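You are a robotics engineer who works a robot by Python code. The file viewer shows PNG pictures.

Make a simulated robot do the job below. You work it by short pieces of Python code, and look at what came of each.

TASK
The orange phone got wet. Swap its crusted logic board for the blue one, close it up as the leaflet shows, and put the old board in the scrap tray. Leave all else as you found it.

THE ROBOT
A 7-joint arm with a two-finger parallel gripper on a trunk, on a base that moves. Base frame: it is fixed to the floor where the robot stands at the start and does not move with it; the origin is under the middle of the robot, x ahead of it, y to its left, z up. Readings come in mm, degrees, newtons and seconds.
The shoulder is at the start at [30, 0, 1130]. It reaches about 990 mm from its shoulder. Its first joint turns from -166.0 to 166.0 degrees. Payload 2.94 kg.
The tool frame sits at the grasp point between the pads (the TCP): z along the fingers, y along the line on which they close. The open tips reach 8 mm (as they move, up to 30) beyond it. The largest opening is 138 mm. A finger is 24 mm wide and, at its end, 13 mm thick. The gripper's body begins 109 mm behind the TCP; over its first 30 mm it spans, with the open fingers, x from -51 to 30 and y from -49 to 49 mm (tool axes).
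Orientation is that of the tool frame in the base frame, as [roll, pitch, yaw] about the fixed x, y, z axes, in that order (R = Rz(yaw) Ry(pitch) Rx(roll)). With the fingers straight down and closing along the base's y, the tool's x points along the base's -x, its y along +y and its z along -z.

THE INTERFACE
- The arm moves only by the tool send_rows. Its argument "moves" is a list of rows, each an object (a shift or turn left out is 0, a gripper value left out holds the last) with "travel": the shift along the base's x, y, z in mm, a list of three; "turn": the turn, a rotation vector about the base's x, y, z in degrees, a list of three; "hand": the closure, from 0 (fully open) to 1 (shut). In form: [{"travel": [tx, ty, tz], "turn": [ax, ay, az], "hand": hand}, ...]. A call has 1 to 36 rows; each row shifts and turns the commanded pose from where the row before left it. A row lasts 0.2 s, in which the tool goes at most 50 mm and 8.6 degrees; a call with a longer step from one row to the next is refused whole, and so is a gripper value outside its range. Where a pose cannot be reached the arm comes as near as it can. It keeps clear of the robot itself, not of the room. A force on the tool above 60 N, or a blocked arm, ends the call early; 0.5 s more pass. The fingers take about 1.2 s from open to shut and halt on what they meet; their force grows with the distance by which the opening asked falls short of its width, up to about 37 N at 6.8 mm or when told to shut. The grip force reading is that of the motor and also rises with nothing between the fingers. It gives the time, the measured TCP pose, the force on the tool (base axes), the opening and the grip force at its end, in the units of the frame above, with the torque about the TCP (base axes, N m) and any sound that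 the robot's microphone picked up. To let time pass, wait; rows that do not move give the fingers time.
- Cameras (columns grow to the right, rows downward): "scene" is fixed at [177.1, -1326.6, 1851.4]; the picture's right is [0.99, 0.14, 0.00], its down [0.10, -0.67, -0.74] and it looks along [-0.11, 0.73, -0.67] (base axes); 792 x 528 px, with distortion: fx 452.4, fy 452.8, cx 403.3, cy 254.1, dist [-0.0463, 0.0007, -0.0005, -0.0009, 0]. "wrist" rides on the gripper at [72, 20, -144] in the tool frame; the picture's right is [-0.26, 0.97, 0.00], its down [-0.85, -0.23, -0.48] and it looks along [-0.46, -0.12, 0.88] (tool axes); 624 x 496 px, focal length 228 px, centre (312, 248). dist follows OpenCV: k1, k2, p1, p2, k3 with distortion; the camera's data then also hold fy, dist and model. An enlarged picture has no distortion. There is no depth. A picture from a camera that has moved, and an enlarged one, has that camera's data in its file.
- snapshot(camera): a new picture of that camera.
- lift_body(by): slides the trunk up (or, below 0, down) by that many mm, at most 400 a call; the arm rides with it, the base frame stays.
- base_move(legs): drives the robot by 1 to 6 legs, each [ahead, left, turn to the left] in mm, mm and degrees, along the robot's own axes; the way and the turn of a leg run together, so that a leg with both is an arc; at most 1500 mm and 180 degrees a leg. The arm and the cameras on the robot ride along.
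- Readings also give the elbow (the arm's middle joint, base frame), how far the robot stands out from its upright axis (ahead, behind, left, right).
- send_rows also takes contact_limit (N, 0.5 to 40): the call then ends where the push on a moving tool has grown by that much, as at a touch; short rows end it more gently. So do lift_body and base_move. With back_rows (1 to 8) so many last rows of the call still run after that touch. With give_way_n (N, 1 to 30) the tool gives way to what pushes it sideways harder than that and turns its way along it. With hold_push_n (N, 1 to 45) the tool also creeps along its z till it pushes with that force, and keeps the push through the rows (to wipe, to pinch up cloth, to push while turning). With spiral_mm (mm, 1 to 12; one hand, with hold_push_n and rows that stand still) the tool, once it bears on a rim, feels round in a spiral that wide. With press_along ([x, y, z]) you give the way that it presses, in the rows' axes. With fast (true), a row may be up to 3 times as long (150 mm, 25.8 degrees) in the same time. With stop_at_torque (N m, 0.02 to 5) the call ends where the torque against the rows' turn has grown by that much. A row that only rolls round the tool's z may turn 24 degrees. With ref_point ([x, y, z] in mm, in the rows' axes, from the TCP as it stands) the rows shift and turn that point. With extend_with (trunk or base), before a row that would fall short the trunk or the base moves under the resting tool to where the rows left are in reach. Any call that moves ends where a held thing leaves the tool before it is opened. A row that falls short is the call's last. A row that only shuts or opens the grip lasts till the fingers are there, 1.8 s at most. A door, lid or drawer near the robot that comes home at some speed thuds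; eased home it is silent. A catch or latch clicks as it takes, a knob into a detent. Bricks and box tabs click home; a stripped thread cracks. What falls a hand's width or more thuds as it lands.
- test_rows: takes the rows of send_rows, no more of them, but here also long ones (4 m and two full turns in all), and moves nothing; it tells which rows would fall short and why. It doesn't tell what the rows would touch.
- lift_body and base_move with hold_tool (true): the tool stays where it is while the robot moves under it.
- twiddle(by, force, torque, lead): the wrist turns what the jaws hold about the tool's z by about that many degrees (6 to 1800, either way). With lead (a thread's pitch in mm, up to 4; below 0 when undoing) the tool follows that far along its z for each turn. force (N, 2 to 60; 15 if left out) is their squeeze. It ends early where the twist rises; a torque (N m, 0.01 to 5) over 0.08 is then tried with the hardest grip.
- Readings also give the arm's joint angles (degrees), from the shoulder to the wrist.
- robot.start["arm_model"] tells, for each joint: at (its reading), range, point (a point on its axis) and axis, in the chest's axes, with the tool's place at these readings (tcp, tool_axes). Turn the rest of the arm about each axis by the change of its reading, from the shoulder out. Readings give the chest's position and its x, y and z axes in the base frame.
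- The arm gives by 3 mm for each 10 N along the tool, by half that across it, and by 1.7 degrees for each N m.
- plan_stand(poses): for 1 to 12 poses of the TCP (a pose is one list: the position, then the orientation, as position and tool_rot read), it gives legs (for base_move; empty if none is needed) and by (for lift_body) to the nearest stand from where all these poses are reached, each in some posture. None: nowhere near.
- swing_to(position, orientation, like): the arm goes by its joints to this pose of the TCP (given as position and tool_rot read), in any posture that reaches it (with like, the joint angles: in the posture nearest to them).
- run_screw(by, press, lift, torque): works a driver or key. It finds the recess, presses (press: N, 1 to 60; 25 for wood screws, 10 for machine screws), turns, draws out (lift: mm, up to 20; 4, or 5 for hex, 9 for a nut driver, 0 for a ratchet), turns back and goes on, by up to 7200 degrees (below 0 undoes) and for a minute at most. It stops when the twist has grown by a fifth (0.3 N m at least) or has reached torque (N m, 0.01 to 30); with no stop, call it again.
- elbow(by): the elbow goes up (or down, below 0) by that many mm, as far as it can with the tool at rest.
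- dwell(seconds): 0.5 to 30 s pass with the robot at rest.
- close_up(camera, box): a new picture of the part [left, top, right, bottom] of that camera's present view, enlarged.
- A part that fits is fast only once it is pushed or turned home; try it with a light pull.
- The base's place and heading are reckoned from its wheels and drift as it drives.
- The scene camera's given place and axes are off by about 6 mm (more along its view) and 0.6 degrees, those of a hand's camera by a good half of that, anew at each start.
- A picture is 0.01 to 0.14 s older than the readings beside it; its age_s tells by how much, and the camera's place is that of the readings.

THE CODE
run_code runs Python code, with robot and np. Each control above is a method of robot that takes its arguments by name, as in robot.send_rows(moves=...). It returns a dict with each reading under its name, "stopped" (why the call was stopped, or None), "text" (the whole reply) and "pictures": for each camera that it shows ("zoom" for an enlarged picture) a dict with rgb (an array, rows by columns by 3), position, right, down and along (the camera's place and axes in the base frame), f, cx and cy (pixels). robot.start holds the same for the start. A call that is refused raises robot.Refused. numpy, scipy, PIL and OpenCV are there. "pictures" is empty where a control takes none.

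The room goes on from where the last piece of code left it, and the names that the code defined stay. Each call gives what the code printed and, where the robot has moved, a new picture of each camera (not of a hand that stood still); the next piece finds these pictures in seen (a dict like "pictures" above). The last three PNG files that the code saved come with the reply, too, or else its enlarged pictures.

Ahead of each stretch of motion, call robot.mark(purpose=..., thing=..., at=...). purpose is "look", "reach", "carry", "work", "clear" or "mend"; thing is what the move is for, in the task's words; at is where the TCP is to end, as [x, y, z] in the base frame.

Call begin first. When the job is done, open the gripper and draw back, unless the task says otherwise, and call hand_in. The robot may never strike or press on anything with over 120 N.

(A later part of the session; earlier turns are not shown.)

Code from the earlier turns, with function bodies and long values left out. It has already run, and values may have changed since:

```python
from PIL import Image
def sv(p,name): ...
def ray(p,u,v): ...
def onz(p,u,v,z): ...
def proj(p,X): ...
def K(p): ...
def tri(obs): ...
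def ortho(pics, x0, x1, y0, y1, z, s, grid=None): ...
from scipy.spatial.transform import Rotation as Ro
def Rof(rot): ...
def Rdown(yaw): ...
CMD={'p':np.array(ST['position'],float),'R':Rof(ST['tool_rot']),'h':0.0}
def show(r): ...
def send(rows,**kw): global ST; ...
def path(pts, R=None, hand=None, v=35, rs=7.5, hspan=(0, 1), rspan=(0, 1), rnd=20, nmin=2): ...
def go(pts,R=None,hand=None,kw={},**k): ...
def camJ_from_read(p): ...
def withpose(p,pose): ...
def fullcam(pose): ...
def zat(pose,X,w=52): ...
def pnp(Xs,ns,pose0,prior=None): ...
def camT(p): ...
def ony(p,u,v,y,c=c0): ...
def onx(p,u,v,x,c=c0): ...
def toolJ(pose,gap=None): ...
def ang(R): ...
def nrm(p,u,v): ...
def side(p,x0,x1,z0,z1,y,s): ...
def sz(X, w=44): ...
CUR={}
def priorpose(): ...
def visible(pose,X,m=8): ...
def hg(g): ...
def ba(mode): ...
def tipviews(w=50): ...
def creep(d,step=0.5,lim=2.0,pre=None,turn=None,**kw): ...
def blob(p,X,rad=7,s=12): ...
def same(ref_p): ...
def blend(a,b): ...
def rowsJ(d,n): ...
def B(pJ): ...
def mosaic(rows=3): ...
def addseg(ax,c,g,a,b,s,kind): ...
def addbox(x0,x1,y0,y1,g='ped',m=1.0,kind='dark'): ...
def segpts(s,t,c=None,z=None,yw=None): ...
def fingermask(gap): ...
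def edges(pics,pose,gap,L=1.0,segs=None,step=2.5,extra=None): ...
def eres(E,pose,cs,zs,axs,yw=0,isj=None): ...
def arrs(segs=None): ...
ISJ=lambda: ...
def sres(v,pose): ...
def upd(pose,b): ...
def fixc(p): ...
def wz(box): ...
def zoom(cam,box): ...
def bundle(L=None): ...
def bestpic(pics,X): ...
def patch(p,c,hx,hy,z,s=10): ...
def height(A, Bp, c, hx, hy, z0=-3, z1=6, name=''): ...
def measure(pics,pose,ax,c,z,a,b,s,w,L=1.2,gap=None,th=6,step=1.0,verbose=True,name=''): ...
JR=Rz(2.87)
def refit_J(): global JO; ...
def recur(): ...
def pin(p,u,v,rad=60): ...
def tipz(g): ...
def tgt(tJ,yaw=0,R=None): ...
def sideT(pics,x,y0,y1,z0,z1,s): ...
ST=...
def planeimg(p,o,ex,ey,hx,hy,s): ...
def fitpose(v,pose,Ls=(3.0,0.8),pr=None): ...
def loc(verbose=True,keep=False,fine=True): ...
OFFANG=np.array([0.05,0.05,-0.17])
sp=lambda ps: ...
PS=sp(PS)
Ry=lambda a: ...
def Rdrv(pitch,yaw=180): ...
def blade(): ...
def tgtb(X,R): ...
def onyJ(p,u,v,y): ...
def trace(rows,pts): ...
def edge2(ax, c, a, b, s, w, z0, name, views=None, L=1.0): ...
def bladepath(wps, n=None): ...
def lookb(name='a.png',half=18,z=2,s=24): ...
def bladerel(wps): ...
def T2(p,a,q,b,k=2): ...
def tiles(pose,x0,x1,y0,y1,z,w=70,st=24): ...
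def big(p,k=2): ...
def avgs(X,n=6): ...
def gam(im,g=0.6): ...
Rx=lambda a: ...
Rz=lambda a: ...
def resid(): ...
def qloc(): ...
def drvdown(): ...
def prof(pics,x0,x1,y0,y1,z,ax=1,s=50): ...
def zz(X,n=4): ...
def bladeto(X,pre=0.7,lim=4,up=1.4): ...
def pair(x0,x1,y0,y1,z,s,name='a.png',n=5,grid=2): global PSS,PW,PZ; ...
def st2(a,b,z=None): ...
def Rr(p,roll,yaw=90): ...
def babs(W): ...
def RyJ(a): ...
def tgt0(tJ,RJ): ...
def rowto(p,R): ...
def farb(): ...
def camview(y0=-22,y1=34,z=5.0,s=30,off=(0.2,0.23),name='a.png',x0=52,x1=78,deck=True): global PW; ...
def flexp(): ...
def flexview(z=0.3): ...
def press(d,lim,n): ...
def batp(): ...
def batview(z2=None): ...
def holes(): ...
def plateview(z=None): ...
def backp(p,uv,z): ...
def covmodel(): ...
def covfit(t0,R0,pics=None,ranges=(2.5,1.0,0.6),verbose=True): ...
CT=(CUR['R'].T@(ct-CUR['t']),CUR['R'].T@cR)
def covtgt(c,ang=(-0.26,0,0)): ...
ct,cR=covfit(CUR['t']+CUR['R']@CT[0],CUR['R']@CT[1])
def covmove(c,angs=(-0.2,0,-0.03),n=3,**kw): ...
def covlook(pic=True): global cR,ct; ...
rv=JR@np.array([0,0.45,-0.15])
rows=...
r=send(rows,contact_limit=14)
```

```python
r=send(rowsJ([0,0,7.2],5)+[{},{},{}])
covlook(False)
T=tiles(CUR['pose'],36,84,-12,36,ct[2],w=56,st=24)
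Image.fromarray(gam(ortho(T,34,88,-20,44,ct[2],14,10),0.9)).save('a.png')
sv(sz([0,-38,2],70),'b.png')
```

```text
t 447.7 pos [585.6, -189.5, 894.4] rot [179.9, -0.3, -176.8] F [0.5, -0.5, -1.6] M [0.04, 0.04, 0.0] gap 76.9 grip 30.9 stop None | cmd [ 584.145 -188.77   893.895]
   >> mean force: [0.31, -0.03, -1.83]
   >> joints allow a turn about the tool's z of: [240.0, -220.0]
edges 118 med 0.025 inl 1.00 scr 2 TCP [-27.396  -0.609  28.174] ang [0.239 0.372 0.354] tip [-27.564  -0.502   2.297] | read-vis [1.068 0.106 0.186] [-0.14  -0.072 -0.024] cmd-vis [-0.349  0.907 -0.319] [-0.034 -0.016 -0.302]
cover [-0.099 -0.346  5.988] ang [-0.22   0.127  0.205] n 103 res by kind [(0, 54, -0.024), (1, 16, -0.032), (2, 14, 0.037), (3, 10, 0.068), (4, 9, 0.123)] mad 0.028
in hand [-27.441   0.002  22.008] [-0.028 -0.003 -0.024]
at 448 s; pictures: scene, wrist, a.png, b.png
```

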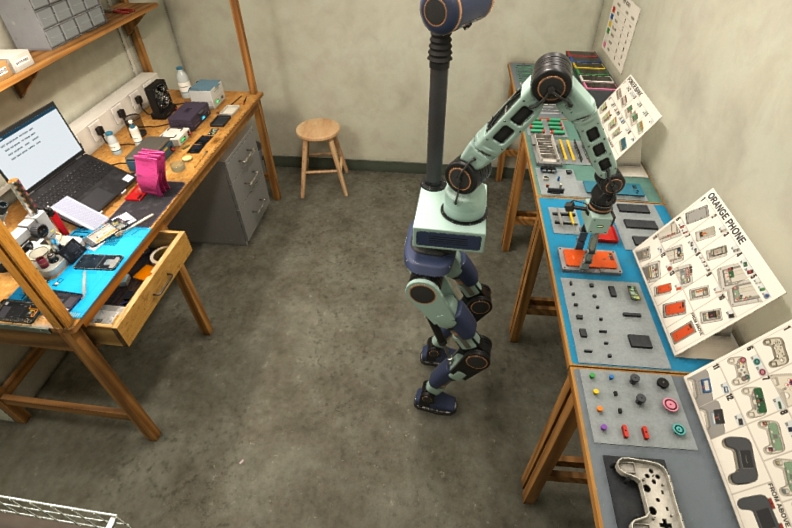

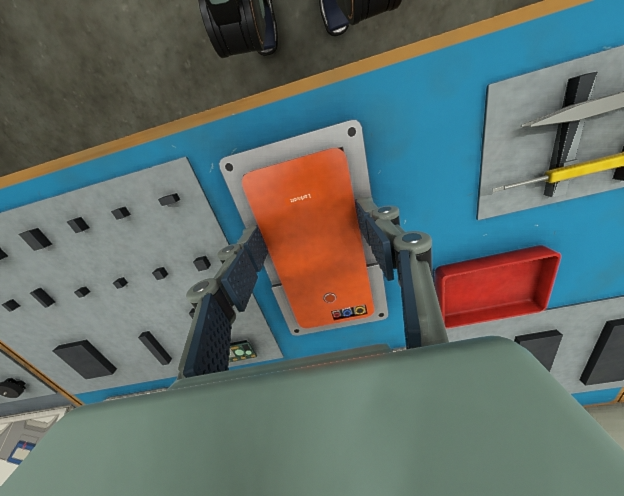

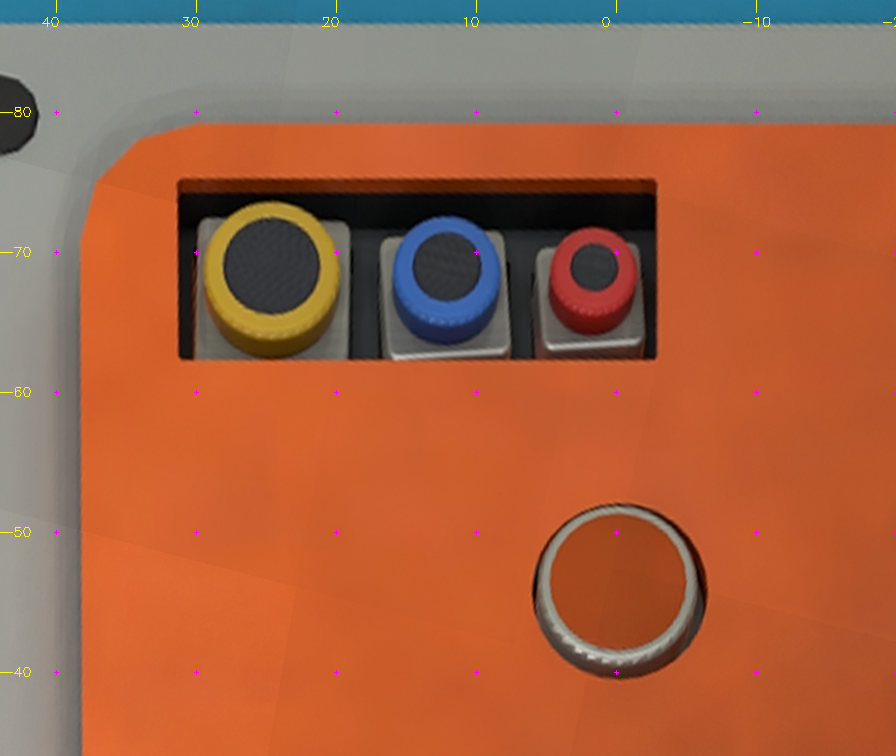

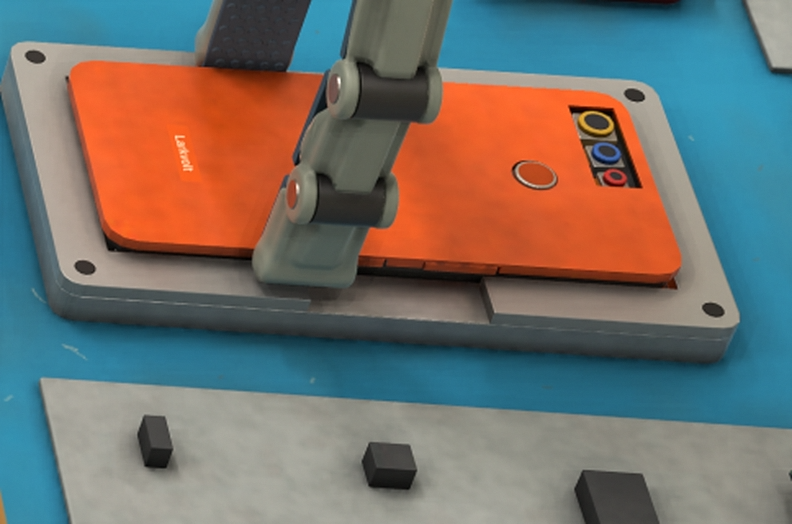

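```python
robot.mark(purpose='clear',thing='orange phone',at=B([-27.4,-0.6,26.4]).tolist())
r=send(rowsJ([0,0,-2.4],3)+[{},{'hand':hg(79)},{'hand':hg(86)},{}])
qloc()
ct,cR=covfit(np.array([0,-0.3,4.45]),np.eye(3))
T=tiles(CUR['pose'],85,126,-165,-98,-3,w=60,st=30)
a=ortho(T,75,135,-175,-90,-2.9,10,10)
s=avgs([105,-131,-3],3)
b=ortho([s],75,135,-175,-90,-2.9,10,10)
Image.fromarray(gam(np.vstack([a,b]),0.9)).save('a.png')
T=tiles(CUR['pose'],45,130,98,210,5,w=80,st=45)
Image.fromarray(gam(ortho(T,35,135,90,215,10,7,10),0.9)).save('b.png')
```

```text
t 449.4 pos [584.9, -190.0, 892.4] rot [179.7, -0.4, -177.1] F [-0.7, -1.0, 0.3] M [0.01, -0.01, -0.01] gap 86.4 grip 0.1 stop None | cmd [ 584.145 -188.77   891.495]
   >> mean force: [-0.16, -0.05, 0.21]
   >> joints allow a turn about the tool's z of: [240.0, -220.0]
edges 114 med 0.024 inl 1.00 scr 2 TCP [-27.239  -0.428  26.107] ang [ 0.379  0.421 -0.022] tip [-27.418  -0.268   1.826] | read-vis [ 0.187 -0.539  0.252] [-0.079 -0.021  0.051] cmd-vis [-0.505  0.726 -0.653] [-0.173 -0.065  0.074]
cover [ 0.042 -0.171  4.47 ] ang [-0.342  0.153  0.081] n 104 res by kind [(0, 55, -0.03), (1, 16, -0.053), (2, 14, 0.032), (3, 10, 0.063), (4, 9, 0.091)] mad 0.036
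at 449 s; pictures: scene, wrist, a.png, b.png
```

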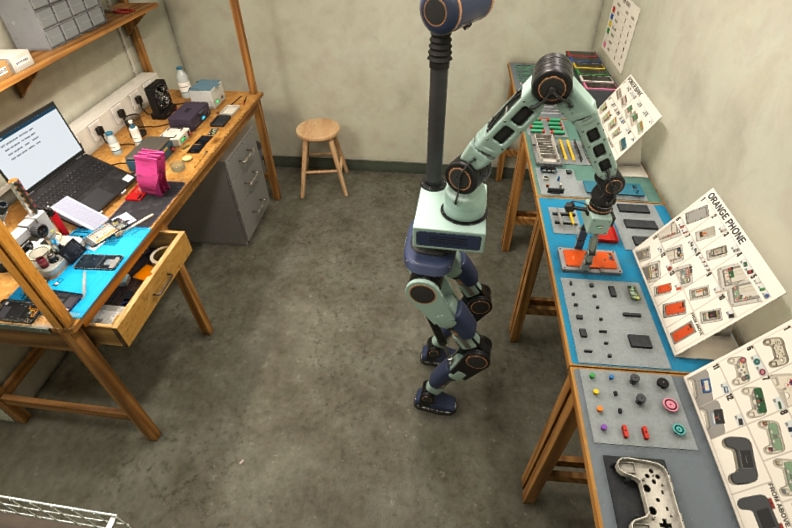

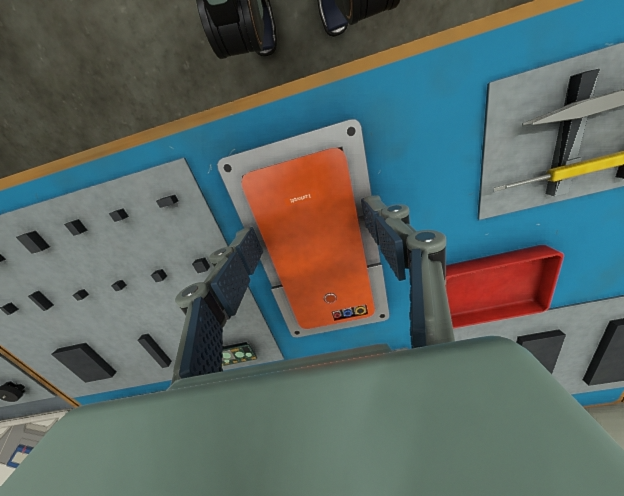

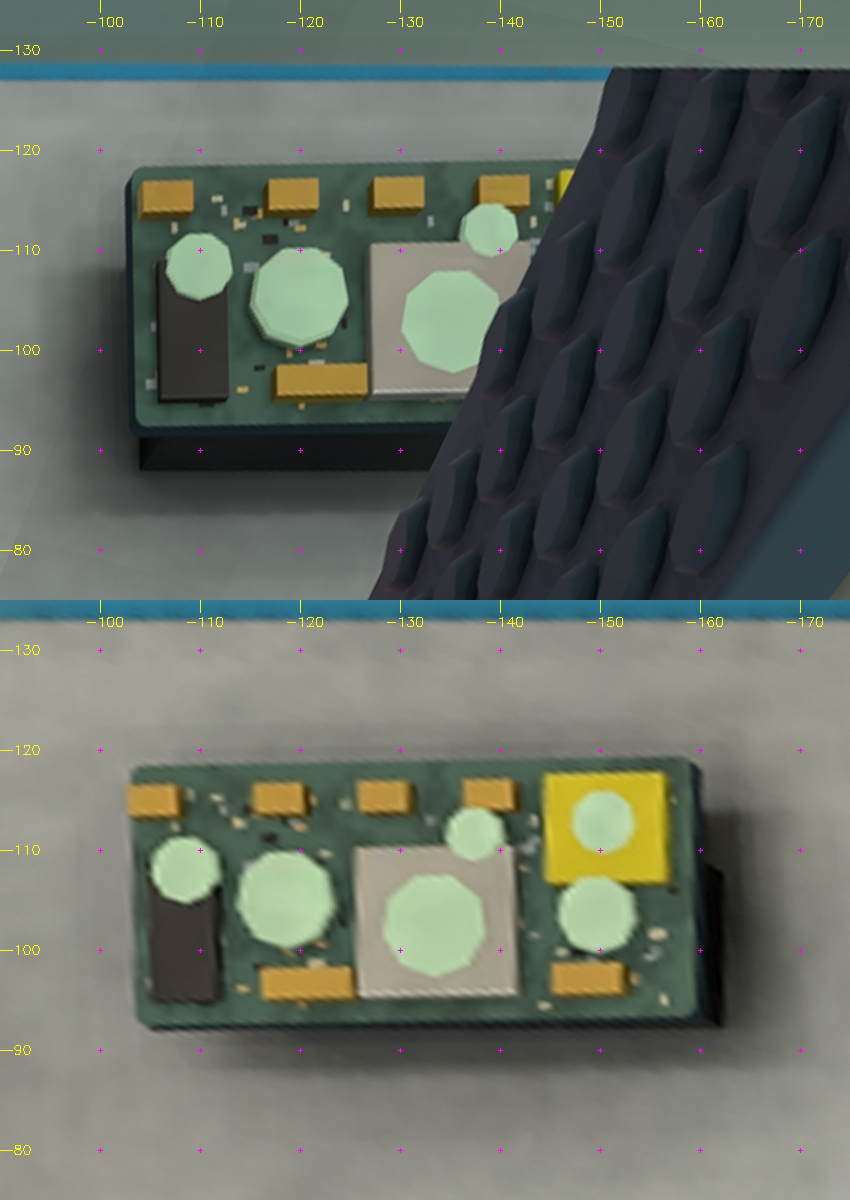

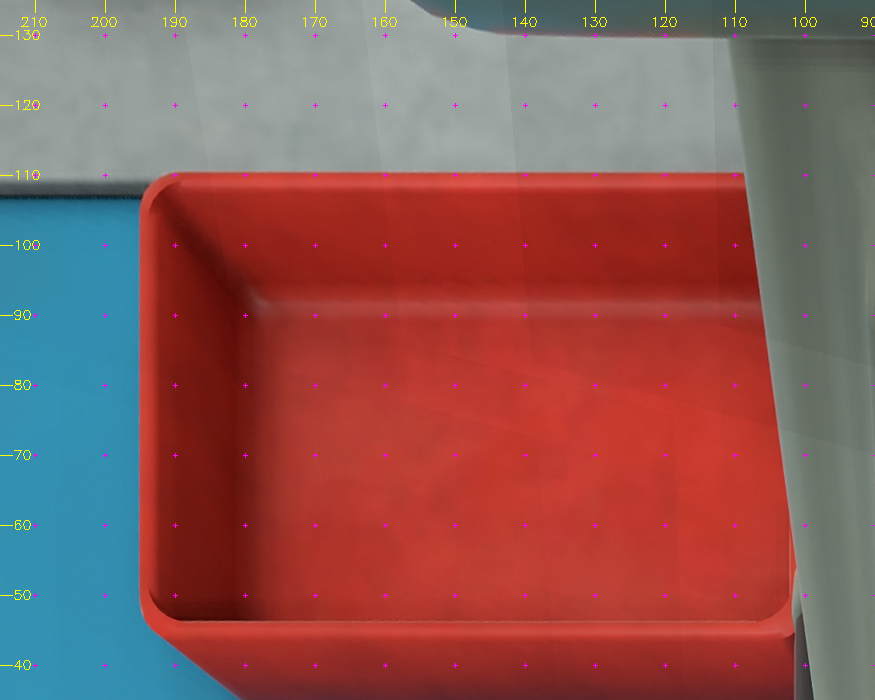

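```python
s=sz([80,150,0],60)
T=tiles(CUR['pose'],45,130,98,210,5,w=80,st=45)
out=[]
for z in (10,):
    out.append(np.hstack([ortho(T,30,130,85,215,z,6,10),ortho([s],30,130,85,215,z,6,10)]))
out.append(np.hstack([ortho(T,30,130,85,215,-14.9,6,10),ortho([s],30,130,85,215,-14.9,6,10)]))
Image.fromarray(gam(np.vstack(out),0.9)).save('a.png')
print(CUR['pose'][0],PS[0])
```

```text
[-94.621  19.67  171.517] [ -483.627 -1103.221   977.878]
at 449 s; pictures: a.png
```

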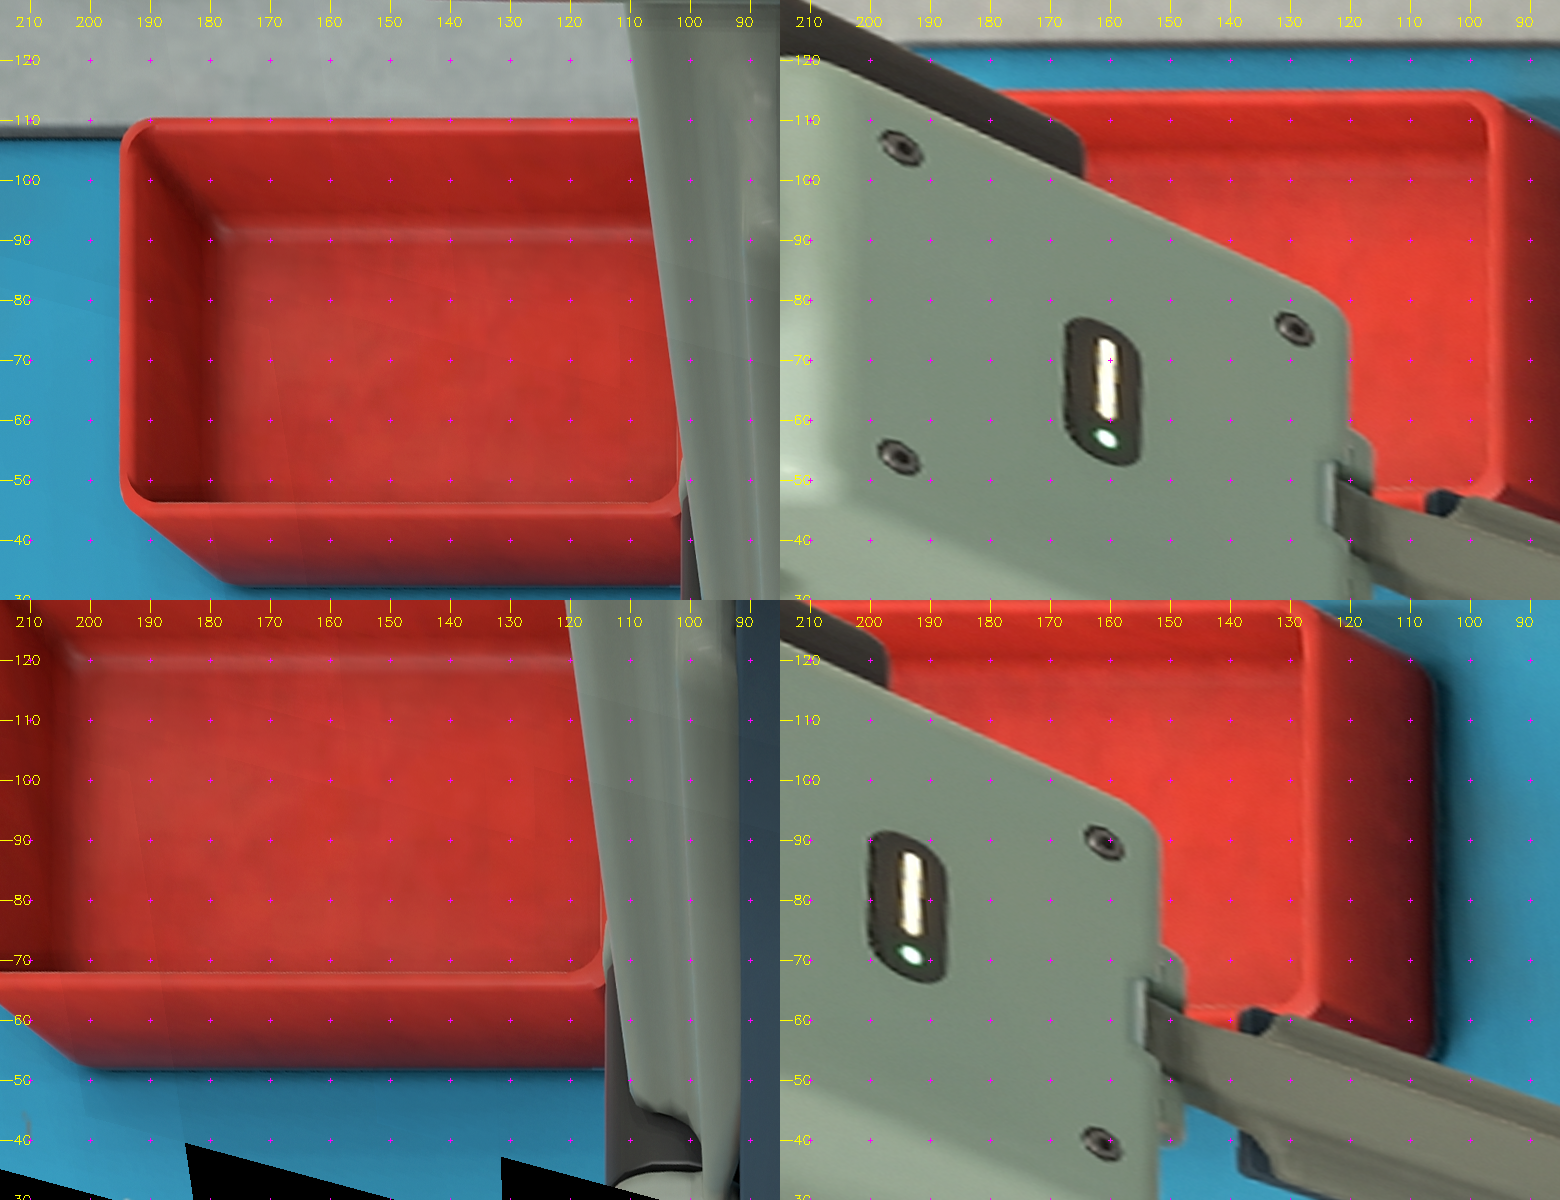

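```python
tJ=np.array([105.8,-131.3,22.15])
p=B(tJ+[0.4,0,0]);R=JR@Ro.from_rotvec(OFFANG,degrees=True).as_matrix()@Rdown(1.0)
robot.mark(purpose='reach',thing='old logic board',at=p.tolist())
rows=path([CMD['p']+[0,0,30],p+JR@np.array([-8,8,32]),p+[0,0,6.5]],R,hg(68),v=32,hspan=(0.3,0.8),rnd=20)
print(len(rows))
send(rows+[{}])
qloc()
T=tiles(CUR['pose'],85,126,-165,-98,-3,w=60,st=30)
Image.fromarray(gam(ortho(T,80,130,-175,-88,-2.9,12,5),0.9)).save('a.png')
covfit(np.array([0,-0.3,4.45]),np.eye(3))
sv(sz([0,0,2],70),'b.png')
```

```text
11
t 451.9 pos [724.6, -313.3, 894.5] rot [179.9, 0.0, -176.2] F [0.1, -0.2, -0.2] M [0.02, 0.03, 0.03] gap 67.8 grip 0.1 stop None | cmd [ 724.511 -313.497  894.69 ]
   >> joints allow a turn about the tool's z of: [230.0, -190.0]
edges 155 med 0.030 inl 0.94 scr 1 TCP [ 106.712 -131.58    29.197] ang [ 0.128 -0.011  0.942] tip [ 106.717 -131.52     2.169] | read-vis [-0.413  0.472 -0.737] [-0.028  0.012 -0.012] cmd-vis [-0.512  0.28  -0.547] [-0.078  0.06  -0.112]
cover [-0.747 -1.161  6.199] ang [-0.868 -0.171 -0.029] n 51 res by kind [(0, 31, -0.004), (1, 10, -0.005), (3, 8, 0.003), (4, 2, -0.026)] mad 0.01
at 452 s; pictures: scene, wrist, a.png, b.png
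```

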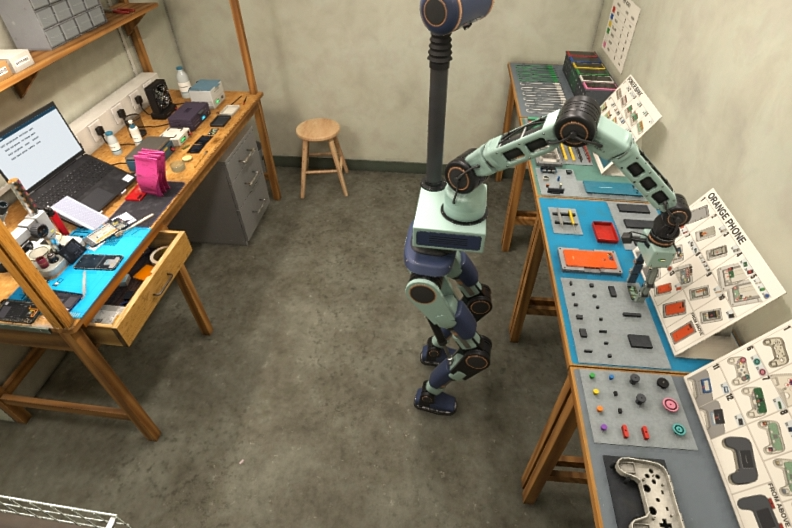

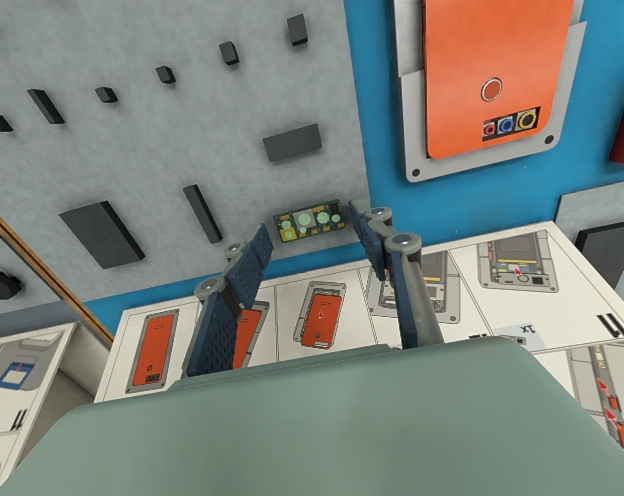

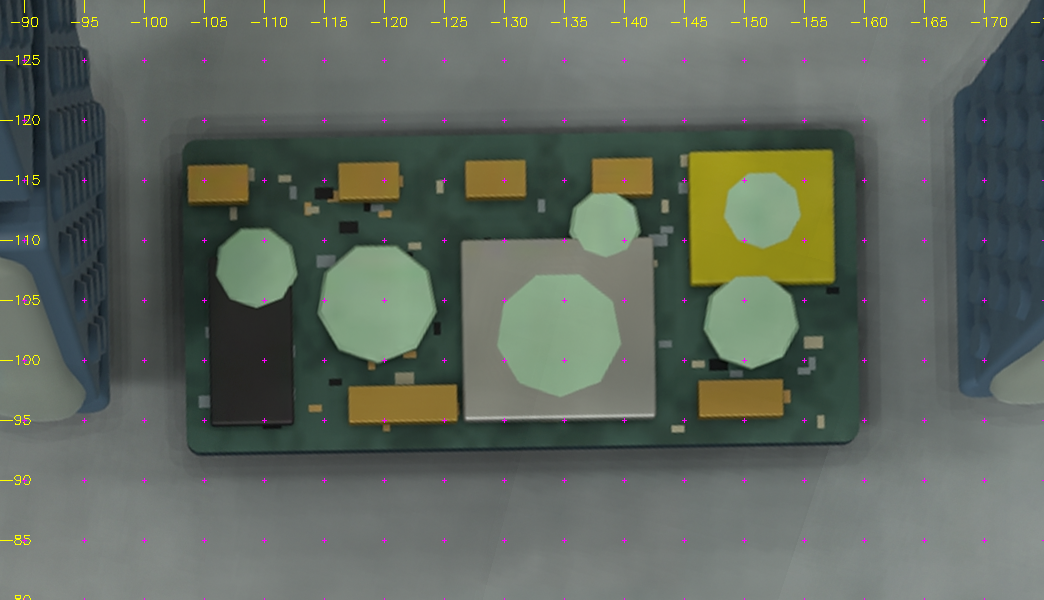

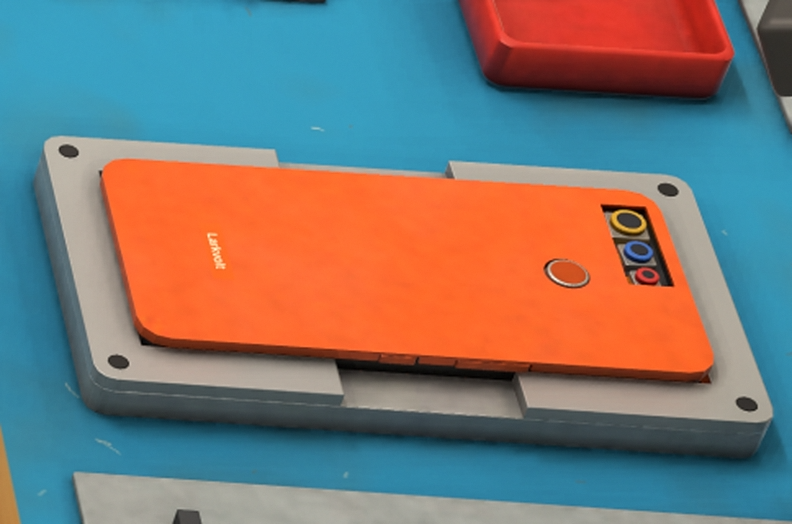

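```python
p,R=tgt([105.9,-131.4,21.7],1.0)
rows=path([p],None,hg(61),v=5,nmin=4)
send(rows+[{'hand':hg(56)},{'hand':hg(52)},{},{}])
qloc()
T=tiles(CUR['pose'],85,126,-165,-98,-3,w=60,st=30)
Image.fromarray(gam(ortho(T,80,130,-175,-88,-2.9,12,5),0.9)).save('a.png')
```

```text
t 454.0 pos [724.4, -315.3, 886.3] rot [179.9, 0.0, -176.2] F [-0.1, 0.0, -1.2] M [0.02, -0.02, 0.02] gap 56.1 grip 16.5 stop None | cmd [ 723.691 -313.357  887.193]
   >> mean force: [0.04, 0.11, 0.08]
   >> joints allow a turn about the tool's z of: [230.0, -190.0]
edges 149 med 0.027 inl 0.95 scr 1 TCP [ 106.057 -132.382   21.882] ang [ 0.094 -0.068  0.963] tip [ 106.09  -132.335   -6.117] | read-vis [-0.058 -0.714 -1.623] [ 0.005  0.068 -0.033] cmd-vis [-0.669  1.262 -0.729] [-0.045  0.117 -0.133]
at 454 s; pictures: scene, wrist, a.png
```

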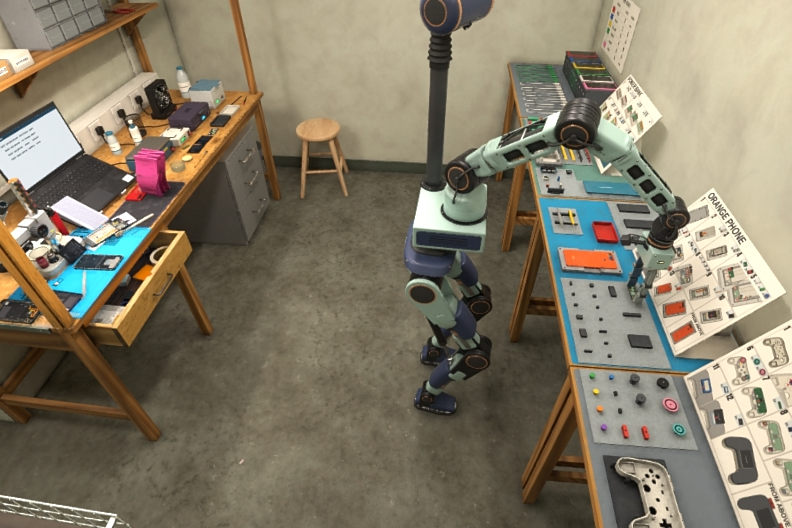

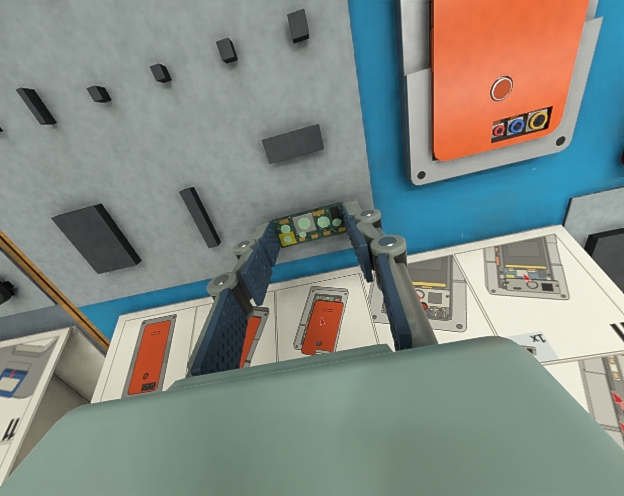

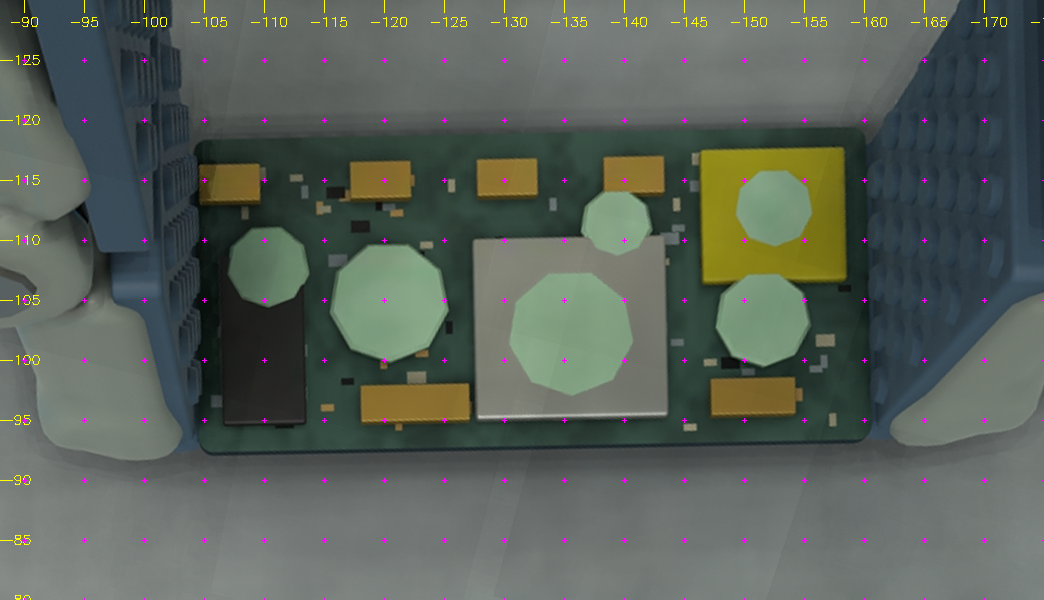

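```python
tJ=np.array([84.8,153.1,17.0])
p=B(tJ+[0.3,0.6,-0.3]);R=JR@Ro.from_rotvec(OFFANG,degrees=True).as_matrix()@Rdown(0)
robot.mark(purpose='carry',thing='old logic board',at=p.tolist())
rows=path([CMD['p']+[0,0,36],p+[0,0,42],p+[0,0,17]],R,None,v=32,rnd=24)
print(len(rows))
send(rows+[{}])
qloc()
T=tiles(CUR['pose'],45,125,98,208,0,w=80,st=40)
Image.fromarray(gam(ortho(T,40,130,92,214,3,9,10),0.9)).save('a.png')
sv(sz([85,150,5],60),'b.png')
```

```text
16
t 457.6 pos [688.9, -29.4, 900.3] rot [179.7, 0.1, -177.4] F [-0.3, 0.0, -0.8] M [0.04, -0.01, -0.02] gap 56.1 grip 17.1 stop None | cmd [689.167 -29.911 899.74 ]
   >> joints allow a turn about the tool's z of: [210.0, -230.0]
edges 107 med 0.018 inl 0.85 scr 2 TCP [ 84.774 153.335  33.961] ang [ 0.273 -0.198 -0.143] tip [ 84.871 153.469   5.963] | read-vis [0.085 0.888 0.298] [ 0.027  0.098 -0.126] cmd-vis [ 0.326  0.365 -0.261] [-0.223  0.249 -0.027]
at 458 s; pictures: scene, wrist, a.png, b.png
```

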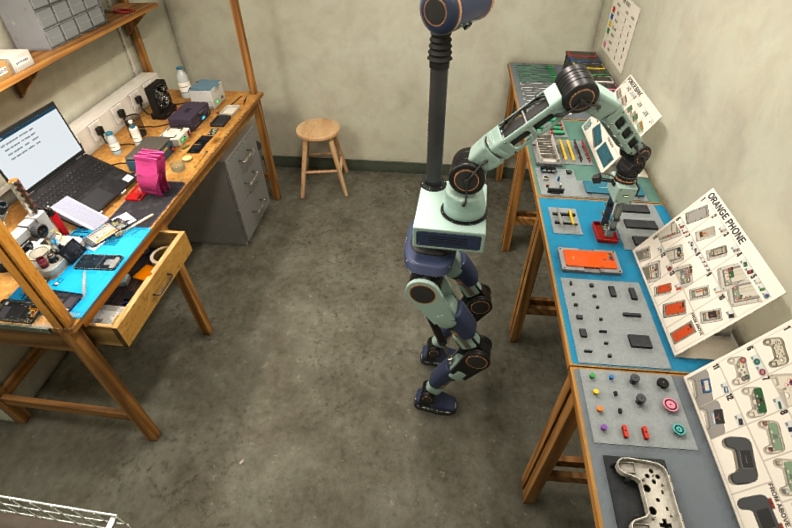

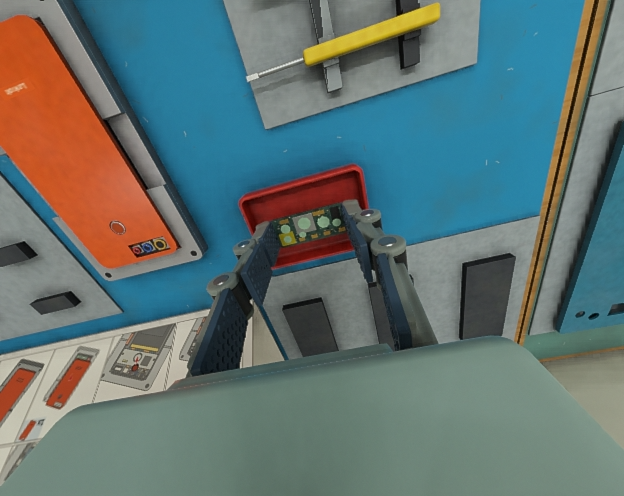

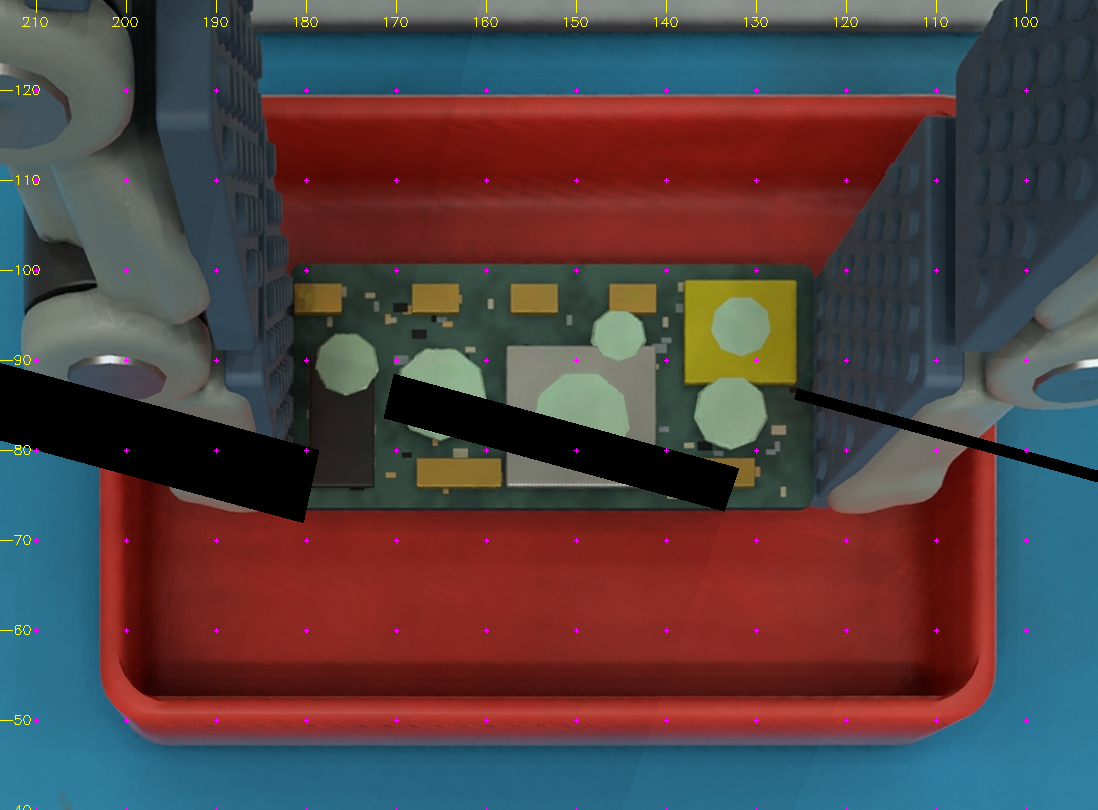

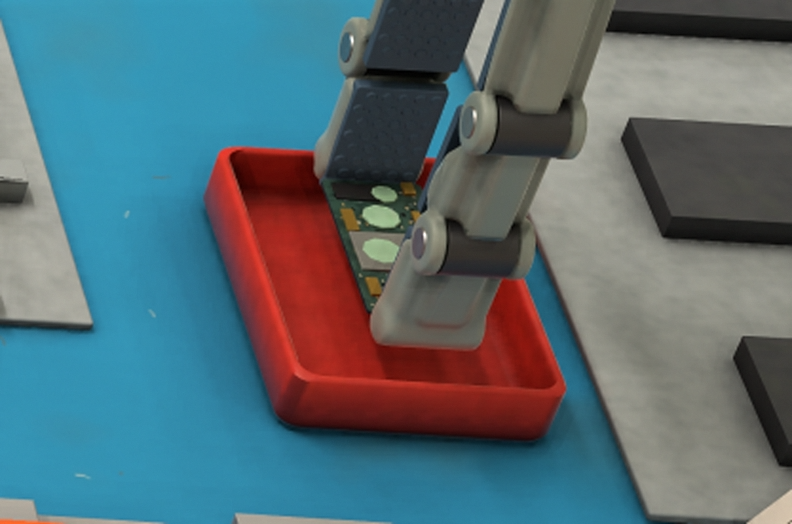

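```python
r=send(rowsJ([0,-0.15,-12],3)+rowsJ([0,0,-5],3)+[{}],contact_limit=4)
if r['stopped']: CMD['R']=Rof(ST['tool_rot'])
qloc()
if not r['stopped'] and CUR['tip'][2]<-9:
    send([{'hand':hg(57.5)},{'hand':hg(60.5)},{},{}])
    qloc()
T=tiles(CUR['pose'],45,125,98,208,-10,w=90,st=30)
Image.fromarray(gam(ortho(T,40,130,92,214,-11,9,10),0.9)).save('a.png')
sv(sz([85,150,5],60),'b.png')
```

```text
t 459.2 pos [689.3, -30.0, 883.1] rot [179.8, 0.1, -177.4] F [0.6, -0.4, 0.4] M [-0.06, 0.0, 0.01] gap 56.1 grip 16.9 stop None | cmd [689.175 -30.06  882.74 ]
   >> joints allow a turn about the tool's z of: [210.0, -230.0]
edges 89 med 0.019 inl 0.83 scr 2 TCP [ 85.082 153.134  17.584] ang [ 0.226 -0.209 -0.153] tip [ 85.184 153.244 -10.414] | read-vis [ 0.146  0.47  -0.525] [-0.026  0.109 -0.116] cmd-vis [ 0.018  0.416 -0.884] [-0.176  0.259 -0.017]
t 460.4 pos [689.2, -30.0, 882.6] rot [179.8, -0.1, -177.3] F [0.2, 0.5, 1.3] M [-0.04, 0.02, 0.02] gap 60.9 grip 0.0 stop None | cmd [689.175 -30.06  882.74 ]
   >> mean force: [0.06, 0.13, 1.72]
   >> joints allow a turn about the tool's z of: [210.0, -230.0]
edges 89 med 0.018 inl 0.83 scr 2 TCP [ 84.965 153.071  16.998] ang [ 0.099 -0.18  -0.16 ] tip [ 85.052 153.119 -10.67 ] | read-vis [ 0.163  0.538 -0.439] [ 0.101  0.28  -0.009] cmd-vis [ 0.135  0.479 -0.298] [-0.049  0.23  -0.009]
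at 460 s; pictures: scene, wrist, a.png, b.png
```

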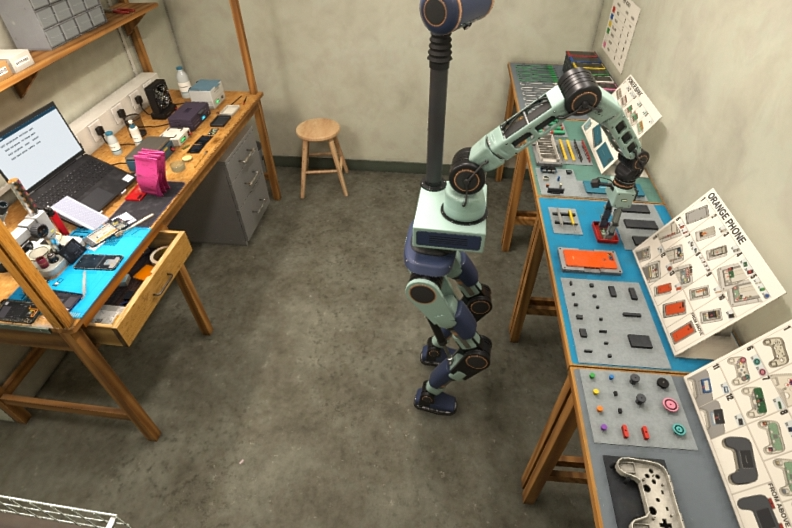

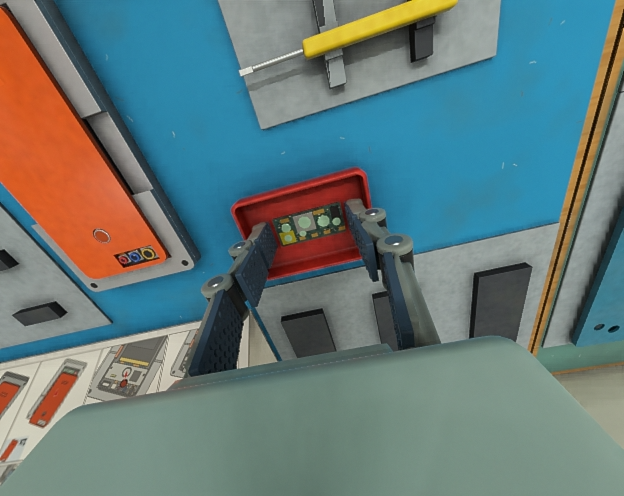

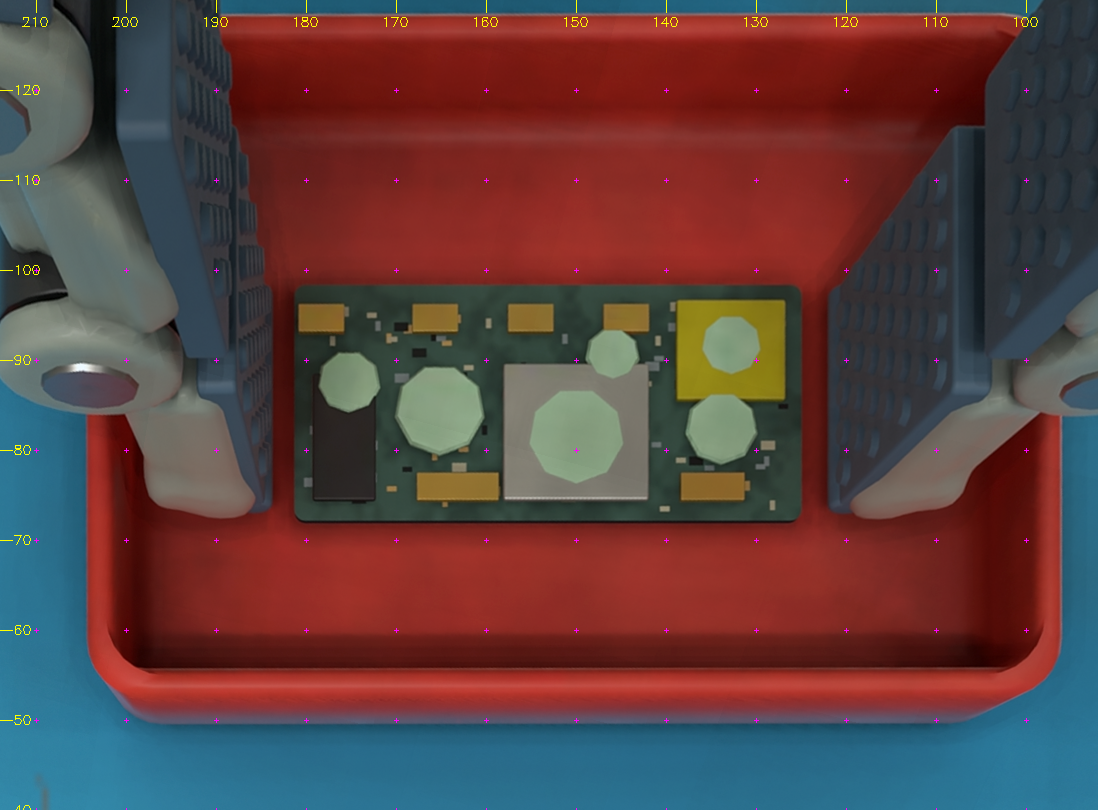

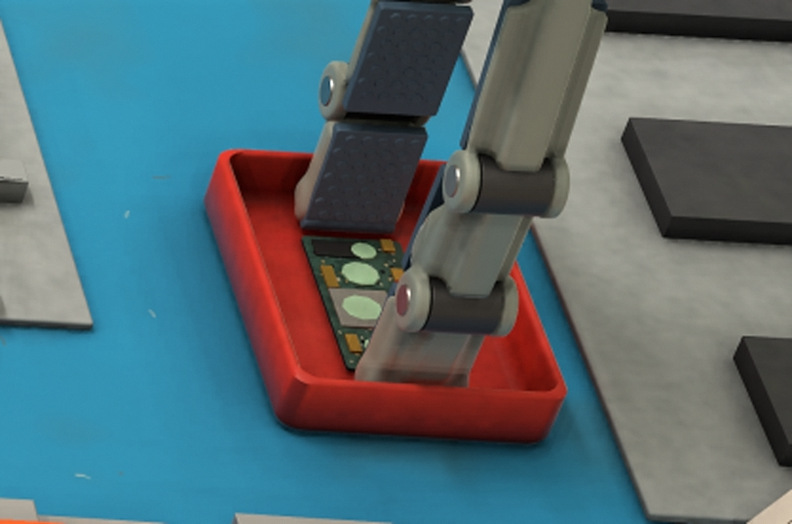

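```python
pe=B([0,90,150])
robot.mark(purpose='clear',thing='scrap tray',at=pe.tolist())
rows=path([CMD['p']+[0,0,70],pe],None,0.0,v=32,hspan=(0.45,1),rnd=30)
send(rows+[{},{}])
qloc()
T=tiles(CUR['pose'],-84,84,-42,42,4,w=52,st=40)
Image.fromarray(gam(ortho(T,-100,100,-55,55,4.65,7,10),0.9)).save('a.png')
sv(sz([0,60,0],150),'b.png')
sv(sz([0,-10,0],56),'c.png')
```

```text
t 462.7 pos [608.0, -98.1, 1016.5] rot [179.8, -0.3, -177.2] F [0.1, -0.4, 0.1] M [-0.01, 0.06, -0.01] gap 137.8 grip 0.0 stop None | cmd [ 607.364  -97.792 1016.04 ]
   >> mean force: [-0.24, -0.02, 0.5]
   >> joints allow a turn about the tool's z of: [170.0, -230.0]
edges 309 med 0.015 inl 1.00 scr 4 TCP [  0.4    88.701 150.616] ang [ 0.227  0.266 -0.038] tip [  0.371  88.725 144.379] | read-vis [ 0.22   0.96  -0.157] [-0.027  0.034 -0.032] cmd-vis [-0.4    1.299 -0.616] [-0.178 -0.216 -0.132]
at 463 s; pictures: scene, wrist, a.png, b.png, c.png
```

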